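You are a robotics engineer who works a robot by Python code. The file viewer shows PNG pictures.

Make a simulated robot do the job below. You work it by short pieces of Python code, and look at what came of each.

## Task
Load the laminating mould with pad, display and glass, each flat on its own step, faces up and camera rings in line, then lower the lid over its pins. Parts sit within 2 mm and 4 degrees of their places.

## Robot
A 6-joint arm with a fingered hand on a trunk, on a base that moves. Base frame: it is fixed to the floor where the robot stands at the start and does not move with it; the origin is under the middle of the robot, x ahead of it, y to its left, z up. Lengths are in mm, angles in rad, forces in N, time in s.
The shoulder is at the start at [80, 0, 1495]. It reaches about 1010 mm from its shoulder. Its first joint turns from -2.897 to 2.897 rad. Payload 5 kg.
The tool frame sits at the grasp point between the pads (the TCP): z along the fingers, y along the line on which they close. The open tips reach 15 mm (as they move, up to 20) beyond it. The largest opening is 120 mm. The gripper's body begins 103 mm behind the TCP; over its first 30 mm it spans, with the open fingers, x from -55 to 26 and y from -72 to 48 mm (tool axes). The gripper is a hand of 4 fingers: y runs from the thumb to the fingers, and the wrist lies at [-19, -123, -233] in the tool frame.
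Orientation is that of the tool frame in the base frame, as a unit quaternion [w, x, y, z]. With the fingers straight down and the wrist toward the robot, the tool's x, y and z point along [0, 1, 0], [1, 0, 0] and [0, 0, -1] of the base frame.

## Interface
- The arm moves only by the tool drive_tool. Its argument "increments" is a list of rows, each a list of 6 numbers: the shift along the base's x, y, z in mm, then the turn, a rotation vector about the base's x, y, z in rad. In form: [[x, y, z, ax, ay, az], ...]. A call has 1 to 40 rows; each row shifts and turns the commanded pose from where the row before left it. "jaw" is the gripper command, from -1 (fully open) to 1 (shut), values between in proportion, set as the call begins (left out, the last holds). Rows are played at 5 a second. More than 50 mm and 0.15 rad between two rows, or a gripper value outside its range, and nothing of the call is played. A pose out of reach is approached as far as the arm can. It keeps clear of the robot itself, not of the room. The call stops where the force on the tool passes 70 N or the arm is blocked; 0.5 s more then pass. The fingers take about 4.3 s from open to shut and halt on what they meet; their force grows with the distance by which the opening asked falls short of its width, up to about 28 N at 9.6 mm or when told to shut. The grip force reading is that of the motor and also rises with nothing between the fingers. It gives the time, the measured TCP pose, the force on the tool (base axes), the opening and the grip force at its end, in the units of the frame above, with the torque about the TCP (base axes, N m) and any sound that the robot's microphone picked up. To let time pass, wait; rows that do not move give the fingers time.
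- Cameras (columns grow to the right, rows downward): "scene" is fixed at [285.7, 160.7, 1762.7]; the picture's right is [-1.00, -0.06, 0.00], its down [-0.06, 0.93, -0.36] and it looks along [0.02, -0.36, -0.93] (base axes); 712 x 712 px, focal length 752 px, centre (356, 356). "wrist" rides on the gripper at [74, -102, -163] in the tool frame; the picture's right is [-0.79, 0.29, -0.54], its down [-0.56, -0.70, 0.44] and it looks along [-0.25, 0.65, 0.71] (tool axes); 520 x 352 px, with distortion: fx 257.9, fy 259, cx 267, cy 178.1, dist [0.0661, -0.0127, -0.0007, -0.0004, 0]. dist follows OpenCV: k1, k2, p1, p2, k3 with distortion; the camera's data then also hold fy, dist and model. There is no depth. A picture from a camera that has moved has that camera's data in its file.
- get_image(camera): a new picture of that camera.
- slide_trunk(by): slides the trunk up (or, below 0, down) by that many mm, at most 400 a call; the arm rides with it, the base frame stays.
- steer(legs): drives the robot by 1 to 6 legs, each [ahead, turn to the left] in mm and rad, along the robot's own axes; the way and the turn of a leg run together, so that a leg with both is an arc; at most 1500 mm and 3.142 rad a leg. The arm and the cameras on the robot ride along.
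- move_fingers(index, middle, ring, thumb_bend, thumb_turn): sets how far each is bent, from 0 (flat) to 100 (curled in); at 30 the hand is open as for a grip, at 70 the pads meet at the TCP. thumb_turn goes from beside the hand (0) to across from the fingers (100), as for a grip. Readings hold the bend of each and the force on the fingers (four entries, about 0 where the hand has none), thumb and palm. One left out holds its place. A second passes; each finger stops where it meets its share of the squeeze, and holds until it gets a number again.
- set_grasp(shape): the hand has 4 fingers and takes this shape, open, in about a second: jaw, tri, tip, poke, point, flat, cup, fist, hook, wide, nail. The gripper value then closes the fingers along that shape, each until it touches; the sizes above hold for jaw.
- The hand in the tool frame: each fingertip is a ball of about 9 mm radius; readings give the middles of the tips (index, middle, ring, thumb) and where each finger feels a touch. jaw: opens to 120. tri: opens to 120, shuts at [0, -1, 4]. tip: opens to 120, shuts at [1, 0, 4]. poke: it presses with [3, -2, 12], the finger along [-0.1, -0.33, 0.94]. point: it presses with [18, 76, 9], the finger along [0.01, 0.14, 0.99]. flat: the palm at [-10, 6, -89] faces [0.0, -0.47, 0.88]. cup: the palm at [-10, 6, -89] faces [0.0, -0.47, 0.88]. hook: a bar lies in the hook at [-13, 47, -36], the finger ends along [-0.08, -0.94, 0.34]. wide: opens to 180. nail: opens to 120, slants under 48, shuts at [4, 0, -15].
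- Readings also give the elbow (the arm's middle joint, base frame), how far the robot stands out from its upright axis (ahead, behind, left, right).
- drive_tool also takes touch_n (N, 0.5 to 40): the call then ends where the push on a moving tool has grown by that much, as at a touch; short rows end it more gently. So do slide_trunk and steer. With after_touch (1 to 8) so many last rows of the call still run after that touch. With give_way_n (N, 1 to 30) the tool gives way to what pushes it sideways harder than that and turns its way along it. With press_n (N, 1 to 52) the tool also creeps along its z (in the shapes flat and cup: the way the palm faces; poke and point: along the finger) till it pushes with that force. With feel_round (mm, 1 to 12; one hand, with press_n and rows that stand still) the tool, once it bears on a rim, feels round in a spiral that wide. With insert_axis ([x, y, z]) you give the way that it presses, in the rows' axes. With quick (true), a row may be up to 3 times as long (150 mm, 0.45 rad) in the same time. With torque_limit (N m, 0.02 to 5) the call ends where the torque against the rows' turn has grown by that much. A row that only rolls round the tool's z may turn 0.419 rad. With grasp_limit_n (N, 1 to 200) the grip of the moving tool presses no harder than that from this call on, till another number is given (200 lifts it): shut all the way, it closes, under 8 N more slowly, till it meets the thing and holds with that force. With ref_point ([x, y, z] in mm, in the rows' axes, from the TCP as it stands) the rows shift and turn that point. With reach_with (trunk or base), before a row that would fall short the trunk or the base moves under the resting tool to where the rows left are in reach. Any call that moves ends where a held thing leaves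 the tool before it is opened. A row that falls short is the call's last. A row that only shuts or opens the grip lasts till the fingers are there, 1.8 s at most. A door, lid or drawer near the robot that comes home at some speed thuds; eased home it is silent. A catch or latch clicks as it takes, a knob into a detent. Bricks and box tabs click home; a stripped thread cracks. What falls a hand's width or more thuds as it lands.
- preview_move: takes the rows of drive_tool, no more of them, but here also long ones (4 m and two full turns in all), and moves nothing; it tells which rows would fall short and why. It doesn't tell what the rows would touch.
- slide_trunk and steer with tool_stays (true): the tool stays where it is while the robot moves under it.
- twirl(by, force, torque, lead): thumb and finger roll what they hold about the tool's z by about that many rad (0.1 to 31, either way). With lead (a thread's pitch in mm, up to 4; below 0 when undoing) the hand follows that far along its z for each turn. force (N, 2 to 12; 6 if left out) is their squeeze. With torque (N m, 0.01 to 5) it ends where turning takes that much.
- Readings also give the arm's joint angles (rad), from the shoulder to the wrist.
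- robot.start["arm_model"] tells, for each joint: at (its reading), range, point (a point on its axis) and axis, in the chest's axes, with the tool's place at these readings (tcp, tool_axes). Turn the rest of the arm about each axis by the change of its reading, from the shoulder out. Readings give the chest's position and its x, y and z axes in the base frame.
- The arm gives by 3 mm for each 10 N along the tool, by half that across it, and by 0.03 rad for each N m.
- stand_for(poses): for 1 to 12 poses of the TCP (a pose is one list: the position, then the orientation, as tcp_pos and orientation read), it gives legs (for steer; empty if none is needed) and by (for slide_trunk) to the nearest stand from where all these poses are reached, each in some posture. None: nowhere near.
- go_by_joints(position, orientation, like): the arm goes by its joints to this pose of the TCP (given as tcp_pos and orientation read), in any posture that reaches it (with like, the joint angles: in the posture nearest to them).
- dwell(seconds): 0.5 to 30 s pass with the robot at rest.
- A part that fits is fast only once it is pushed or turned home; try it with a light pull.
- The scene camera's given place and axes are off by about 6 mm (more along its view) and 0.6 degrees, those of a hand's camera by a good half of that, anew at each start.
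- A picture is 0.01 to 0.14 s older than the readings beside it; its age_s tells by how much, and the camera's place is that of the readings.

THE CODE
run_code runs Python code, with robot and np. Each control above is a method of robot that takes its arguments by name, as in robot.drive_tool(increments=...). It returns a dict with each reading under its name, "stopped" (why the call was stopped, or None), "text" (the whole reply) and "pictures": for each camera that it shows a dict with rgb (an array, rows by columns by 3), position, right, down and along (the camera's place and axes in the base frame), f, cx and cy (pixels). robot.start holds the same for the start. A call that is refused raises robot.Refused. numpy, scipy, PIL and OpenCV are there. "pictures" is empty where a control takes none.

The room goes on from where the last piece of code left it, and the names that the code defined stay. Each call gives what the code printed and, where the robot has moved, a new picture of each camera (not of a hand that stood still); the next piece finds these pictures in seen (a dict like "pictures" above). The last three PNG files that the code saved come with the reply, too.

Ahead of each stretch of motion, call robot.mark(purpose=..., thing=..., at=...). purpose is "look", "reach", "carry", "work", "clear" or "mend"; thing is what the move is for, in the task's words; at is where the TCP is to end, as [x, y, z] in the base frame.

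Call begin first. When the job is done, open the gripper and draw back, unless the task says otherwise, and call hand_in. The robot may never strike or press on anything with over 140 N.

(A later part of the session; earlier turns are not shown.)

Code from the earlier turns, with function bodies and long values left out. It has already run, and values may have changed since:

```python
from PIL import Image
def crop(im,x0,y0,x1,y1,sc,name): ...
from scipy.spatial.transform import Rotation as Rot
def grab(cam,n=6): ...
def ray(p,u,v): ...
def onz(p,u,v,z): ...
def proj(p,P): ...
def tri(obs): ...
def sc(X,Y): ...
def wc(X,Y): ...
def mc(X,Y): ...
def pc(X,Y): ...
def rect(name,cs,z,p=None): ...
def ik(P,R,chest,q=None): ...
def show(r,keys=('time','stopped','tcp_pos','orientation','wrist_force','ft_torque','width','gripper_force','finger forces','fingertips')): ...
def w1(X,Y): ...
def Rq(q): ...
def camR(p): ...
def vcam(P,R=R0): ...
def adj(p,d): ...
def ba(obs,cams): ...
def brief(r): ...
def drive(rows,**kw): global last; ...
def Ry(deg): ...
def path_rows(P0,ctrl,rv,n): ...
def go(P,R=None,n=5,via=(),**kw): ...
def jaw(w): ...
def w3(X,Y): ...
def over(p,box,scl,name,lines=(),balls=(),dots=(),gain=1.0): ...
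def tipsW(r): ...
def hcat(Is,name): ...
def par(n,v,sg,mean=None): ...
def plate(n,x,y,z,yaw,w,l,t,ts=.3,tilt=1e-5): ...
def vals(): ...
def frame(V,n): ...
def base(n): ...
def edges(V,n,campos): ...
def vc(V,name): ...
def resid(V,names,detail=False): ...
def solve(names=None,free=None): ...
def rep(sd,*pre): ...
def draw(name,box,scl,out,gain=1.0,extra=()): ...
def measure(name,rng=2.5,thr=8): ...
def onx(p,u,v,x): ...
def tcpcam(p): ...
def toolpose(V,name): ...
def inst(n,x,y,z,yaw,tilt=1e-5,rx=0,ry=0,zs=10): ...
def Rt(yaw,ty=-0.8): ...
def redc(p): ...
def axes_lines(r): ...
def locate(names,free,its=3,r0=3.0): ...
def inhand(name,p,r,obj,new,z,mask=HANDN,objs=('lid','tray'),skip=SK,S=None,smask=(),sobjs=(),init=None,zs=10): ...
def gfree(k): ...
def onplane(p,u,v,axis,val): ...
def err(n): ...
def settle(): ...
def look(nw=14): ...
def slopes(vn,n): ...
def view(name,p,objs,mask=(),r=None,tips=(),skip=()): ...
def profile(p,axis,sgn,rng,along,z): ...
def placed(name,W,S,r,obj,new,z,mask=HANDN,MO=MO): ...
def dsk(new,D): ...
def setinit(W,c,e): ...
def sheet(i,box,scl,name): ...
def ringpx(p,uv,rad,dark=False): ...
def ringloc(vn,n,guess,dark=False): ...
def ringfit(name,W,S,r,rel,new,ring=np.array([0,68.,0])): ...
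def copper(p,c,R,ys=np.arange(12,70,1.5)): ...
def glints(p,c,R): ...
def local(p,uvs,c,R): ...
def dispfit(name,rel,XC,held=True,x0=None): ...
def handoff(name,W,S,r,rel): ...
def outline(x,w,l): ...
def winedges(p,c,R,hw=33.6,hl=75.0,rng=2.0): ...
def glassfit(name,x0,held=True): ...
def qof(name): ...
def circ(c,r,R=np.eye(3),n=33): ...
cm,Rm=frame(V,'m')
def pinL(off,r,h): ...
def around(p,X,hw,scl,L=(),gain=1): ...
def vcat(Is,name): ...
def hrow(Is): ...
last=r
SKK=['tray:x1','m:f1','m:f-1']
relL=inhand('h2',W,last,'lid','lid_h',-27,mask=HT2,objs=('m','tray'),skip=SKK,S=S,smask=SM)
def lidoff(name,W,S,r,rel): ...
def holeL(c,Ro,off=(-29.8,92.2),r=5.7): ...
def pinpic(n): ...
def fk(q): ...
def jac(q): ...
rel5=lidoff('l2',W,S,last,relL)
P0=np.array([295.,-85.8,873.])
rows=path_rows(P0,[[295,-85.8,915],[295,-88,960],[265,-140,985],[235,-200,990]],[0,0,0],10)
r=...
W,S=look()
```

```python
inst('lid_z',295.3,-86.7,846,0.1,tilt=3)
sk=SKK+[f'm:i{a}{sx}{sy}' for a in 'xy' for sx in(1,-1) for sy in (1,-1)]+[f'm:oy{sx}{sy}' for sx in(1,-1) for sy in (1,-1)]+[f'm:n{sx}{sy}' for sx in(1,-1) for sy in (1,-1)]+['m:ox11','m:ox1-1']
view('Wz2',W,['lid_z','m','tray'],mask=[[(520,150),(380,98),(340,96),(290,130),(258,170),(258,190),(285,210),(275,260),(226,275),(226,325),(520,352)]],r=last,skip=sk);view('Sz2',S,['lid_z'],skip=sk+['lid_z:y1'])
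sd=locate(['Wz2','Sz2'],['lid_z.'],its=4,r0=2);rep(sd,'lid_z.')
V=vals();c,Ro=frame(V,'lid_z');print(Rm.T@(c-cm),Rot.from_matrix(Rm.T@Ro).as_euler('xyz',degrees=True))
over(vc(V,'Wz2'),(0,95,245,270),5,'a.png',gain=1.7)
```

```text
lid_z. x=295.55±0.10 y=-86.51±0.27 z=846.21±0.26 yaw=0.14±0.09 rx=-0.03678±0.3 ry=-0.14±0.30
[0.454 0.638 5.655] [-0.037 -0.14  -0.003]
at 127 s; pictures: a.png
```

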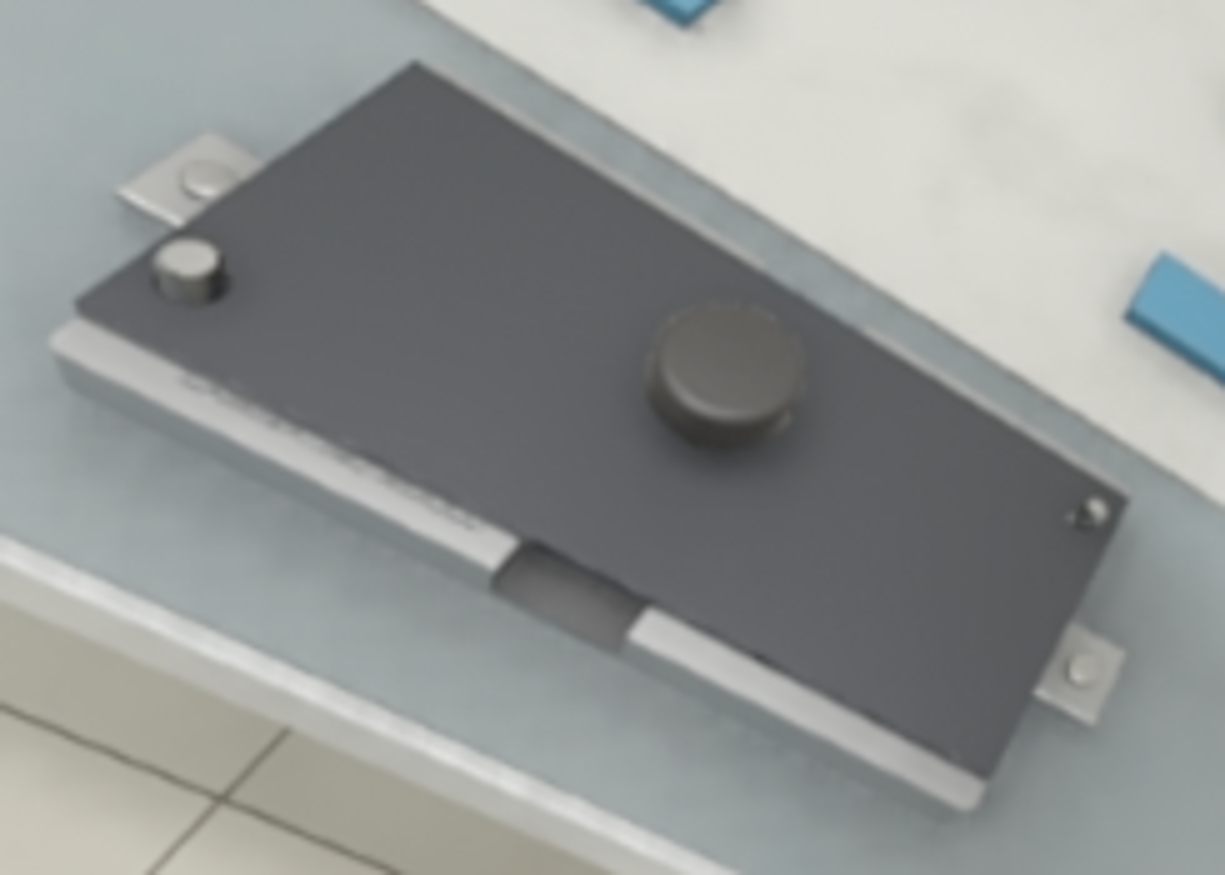

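Request:
hand_in()

```text
Handed in.
```

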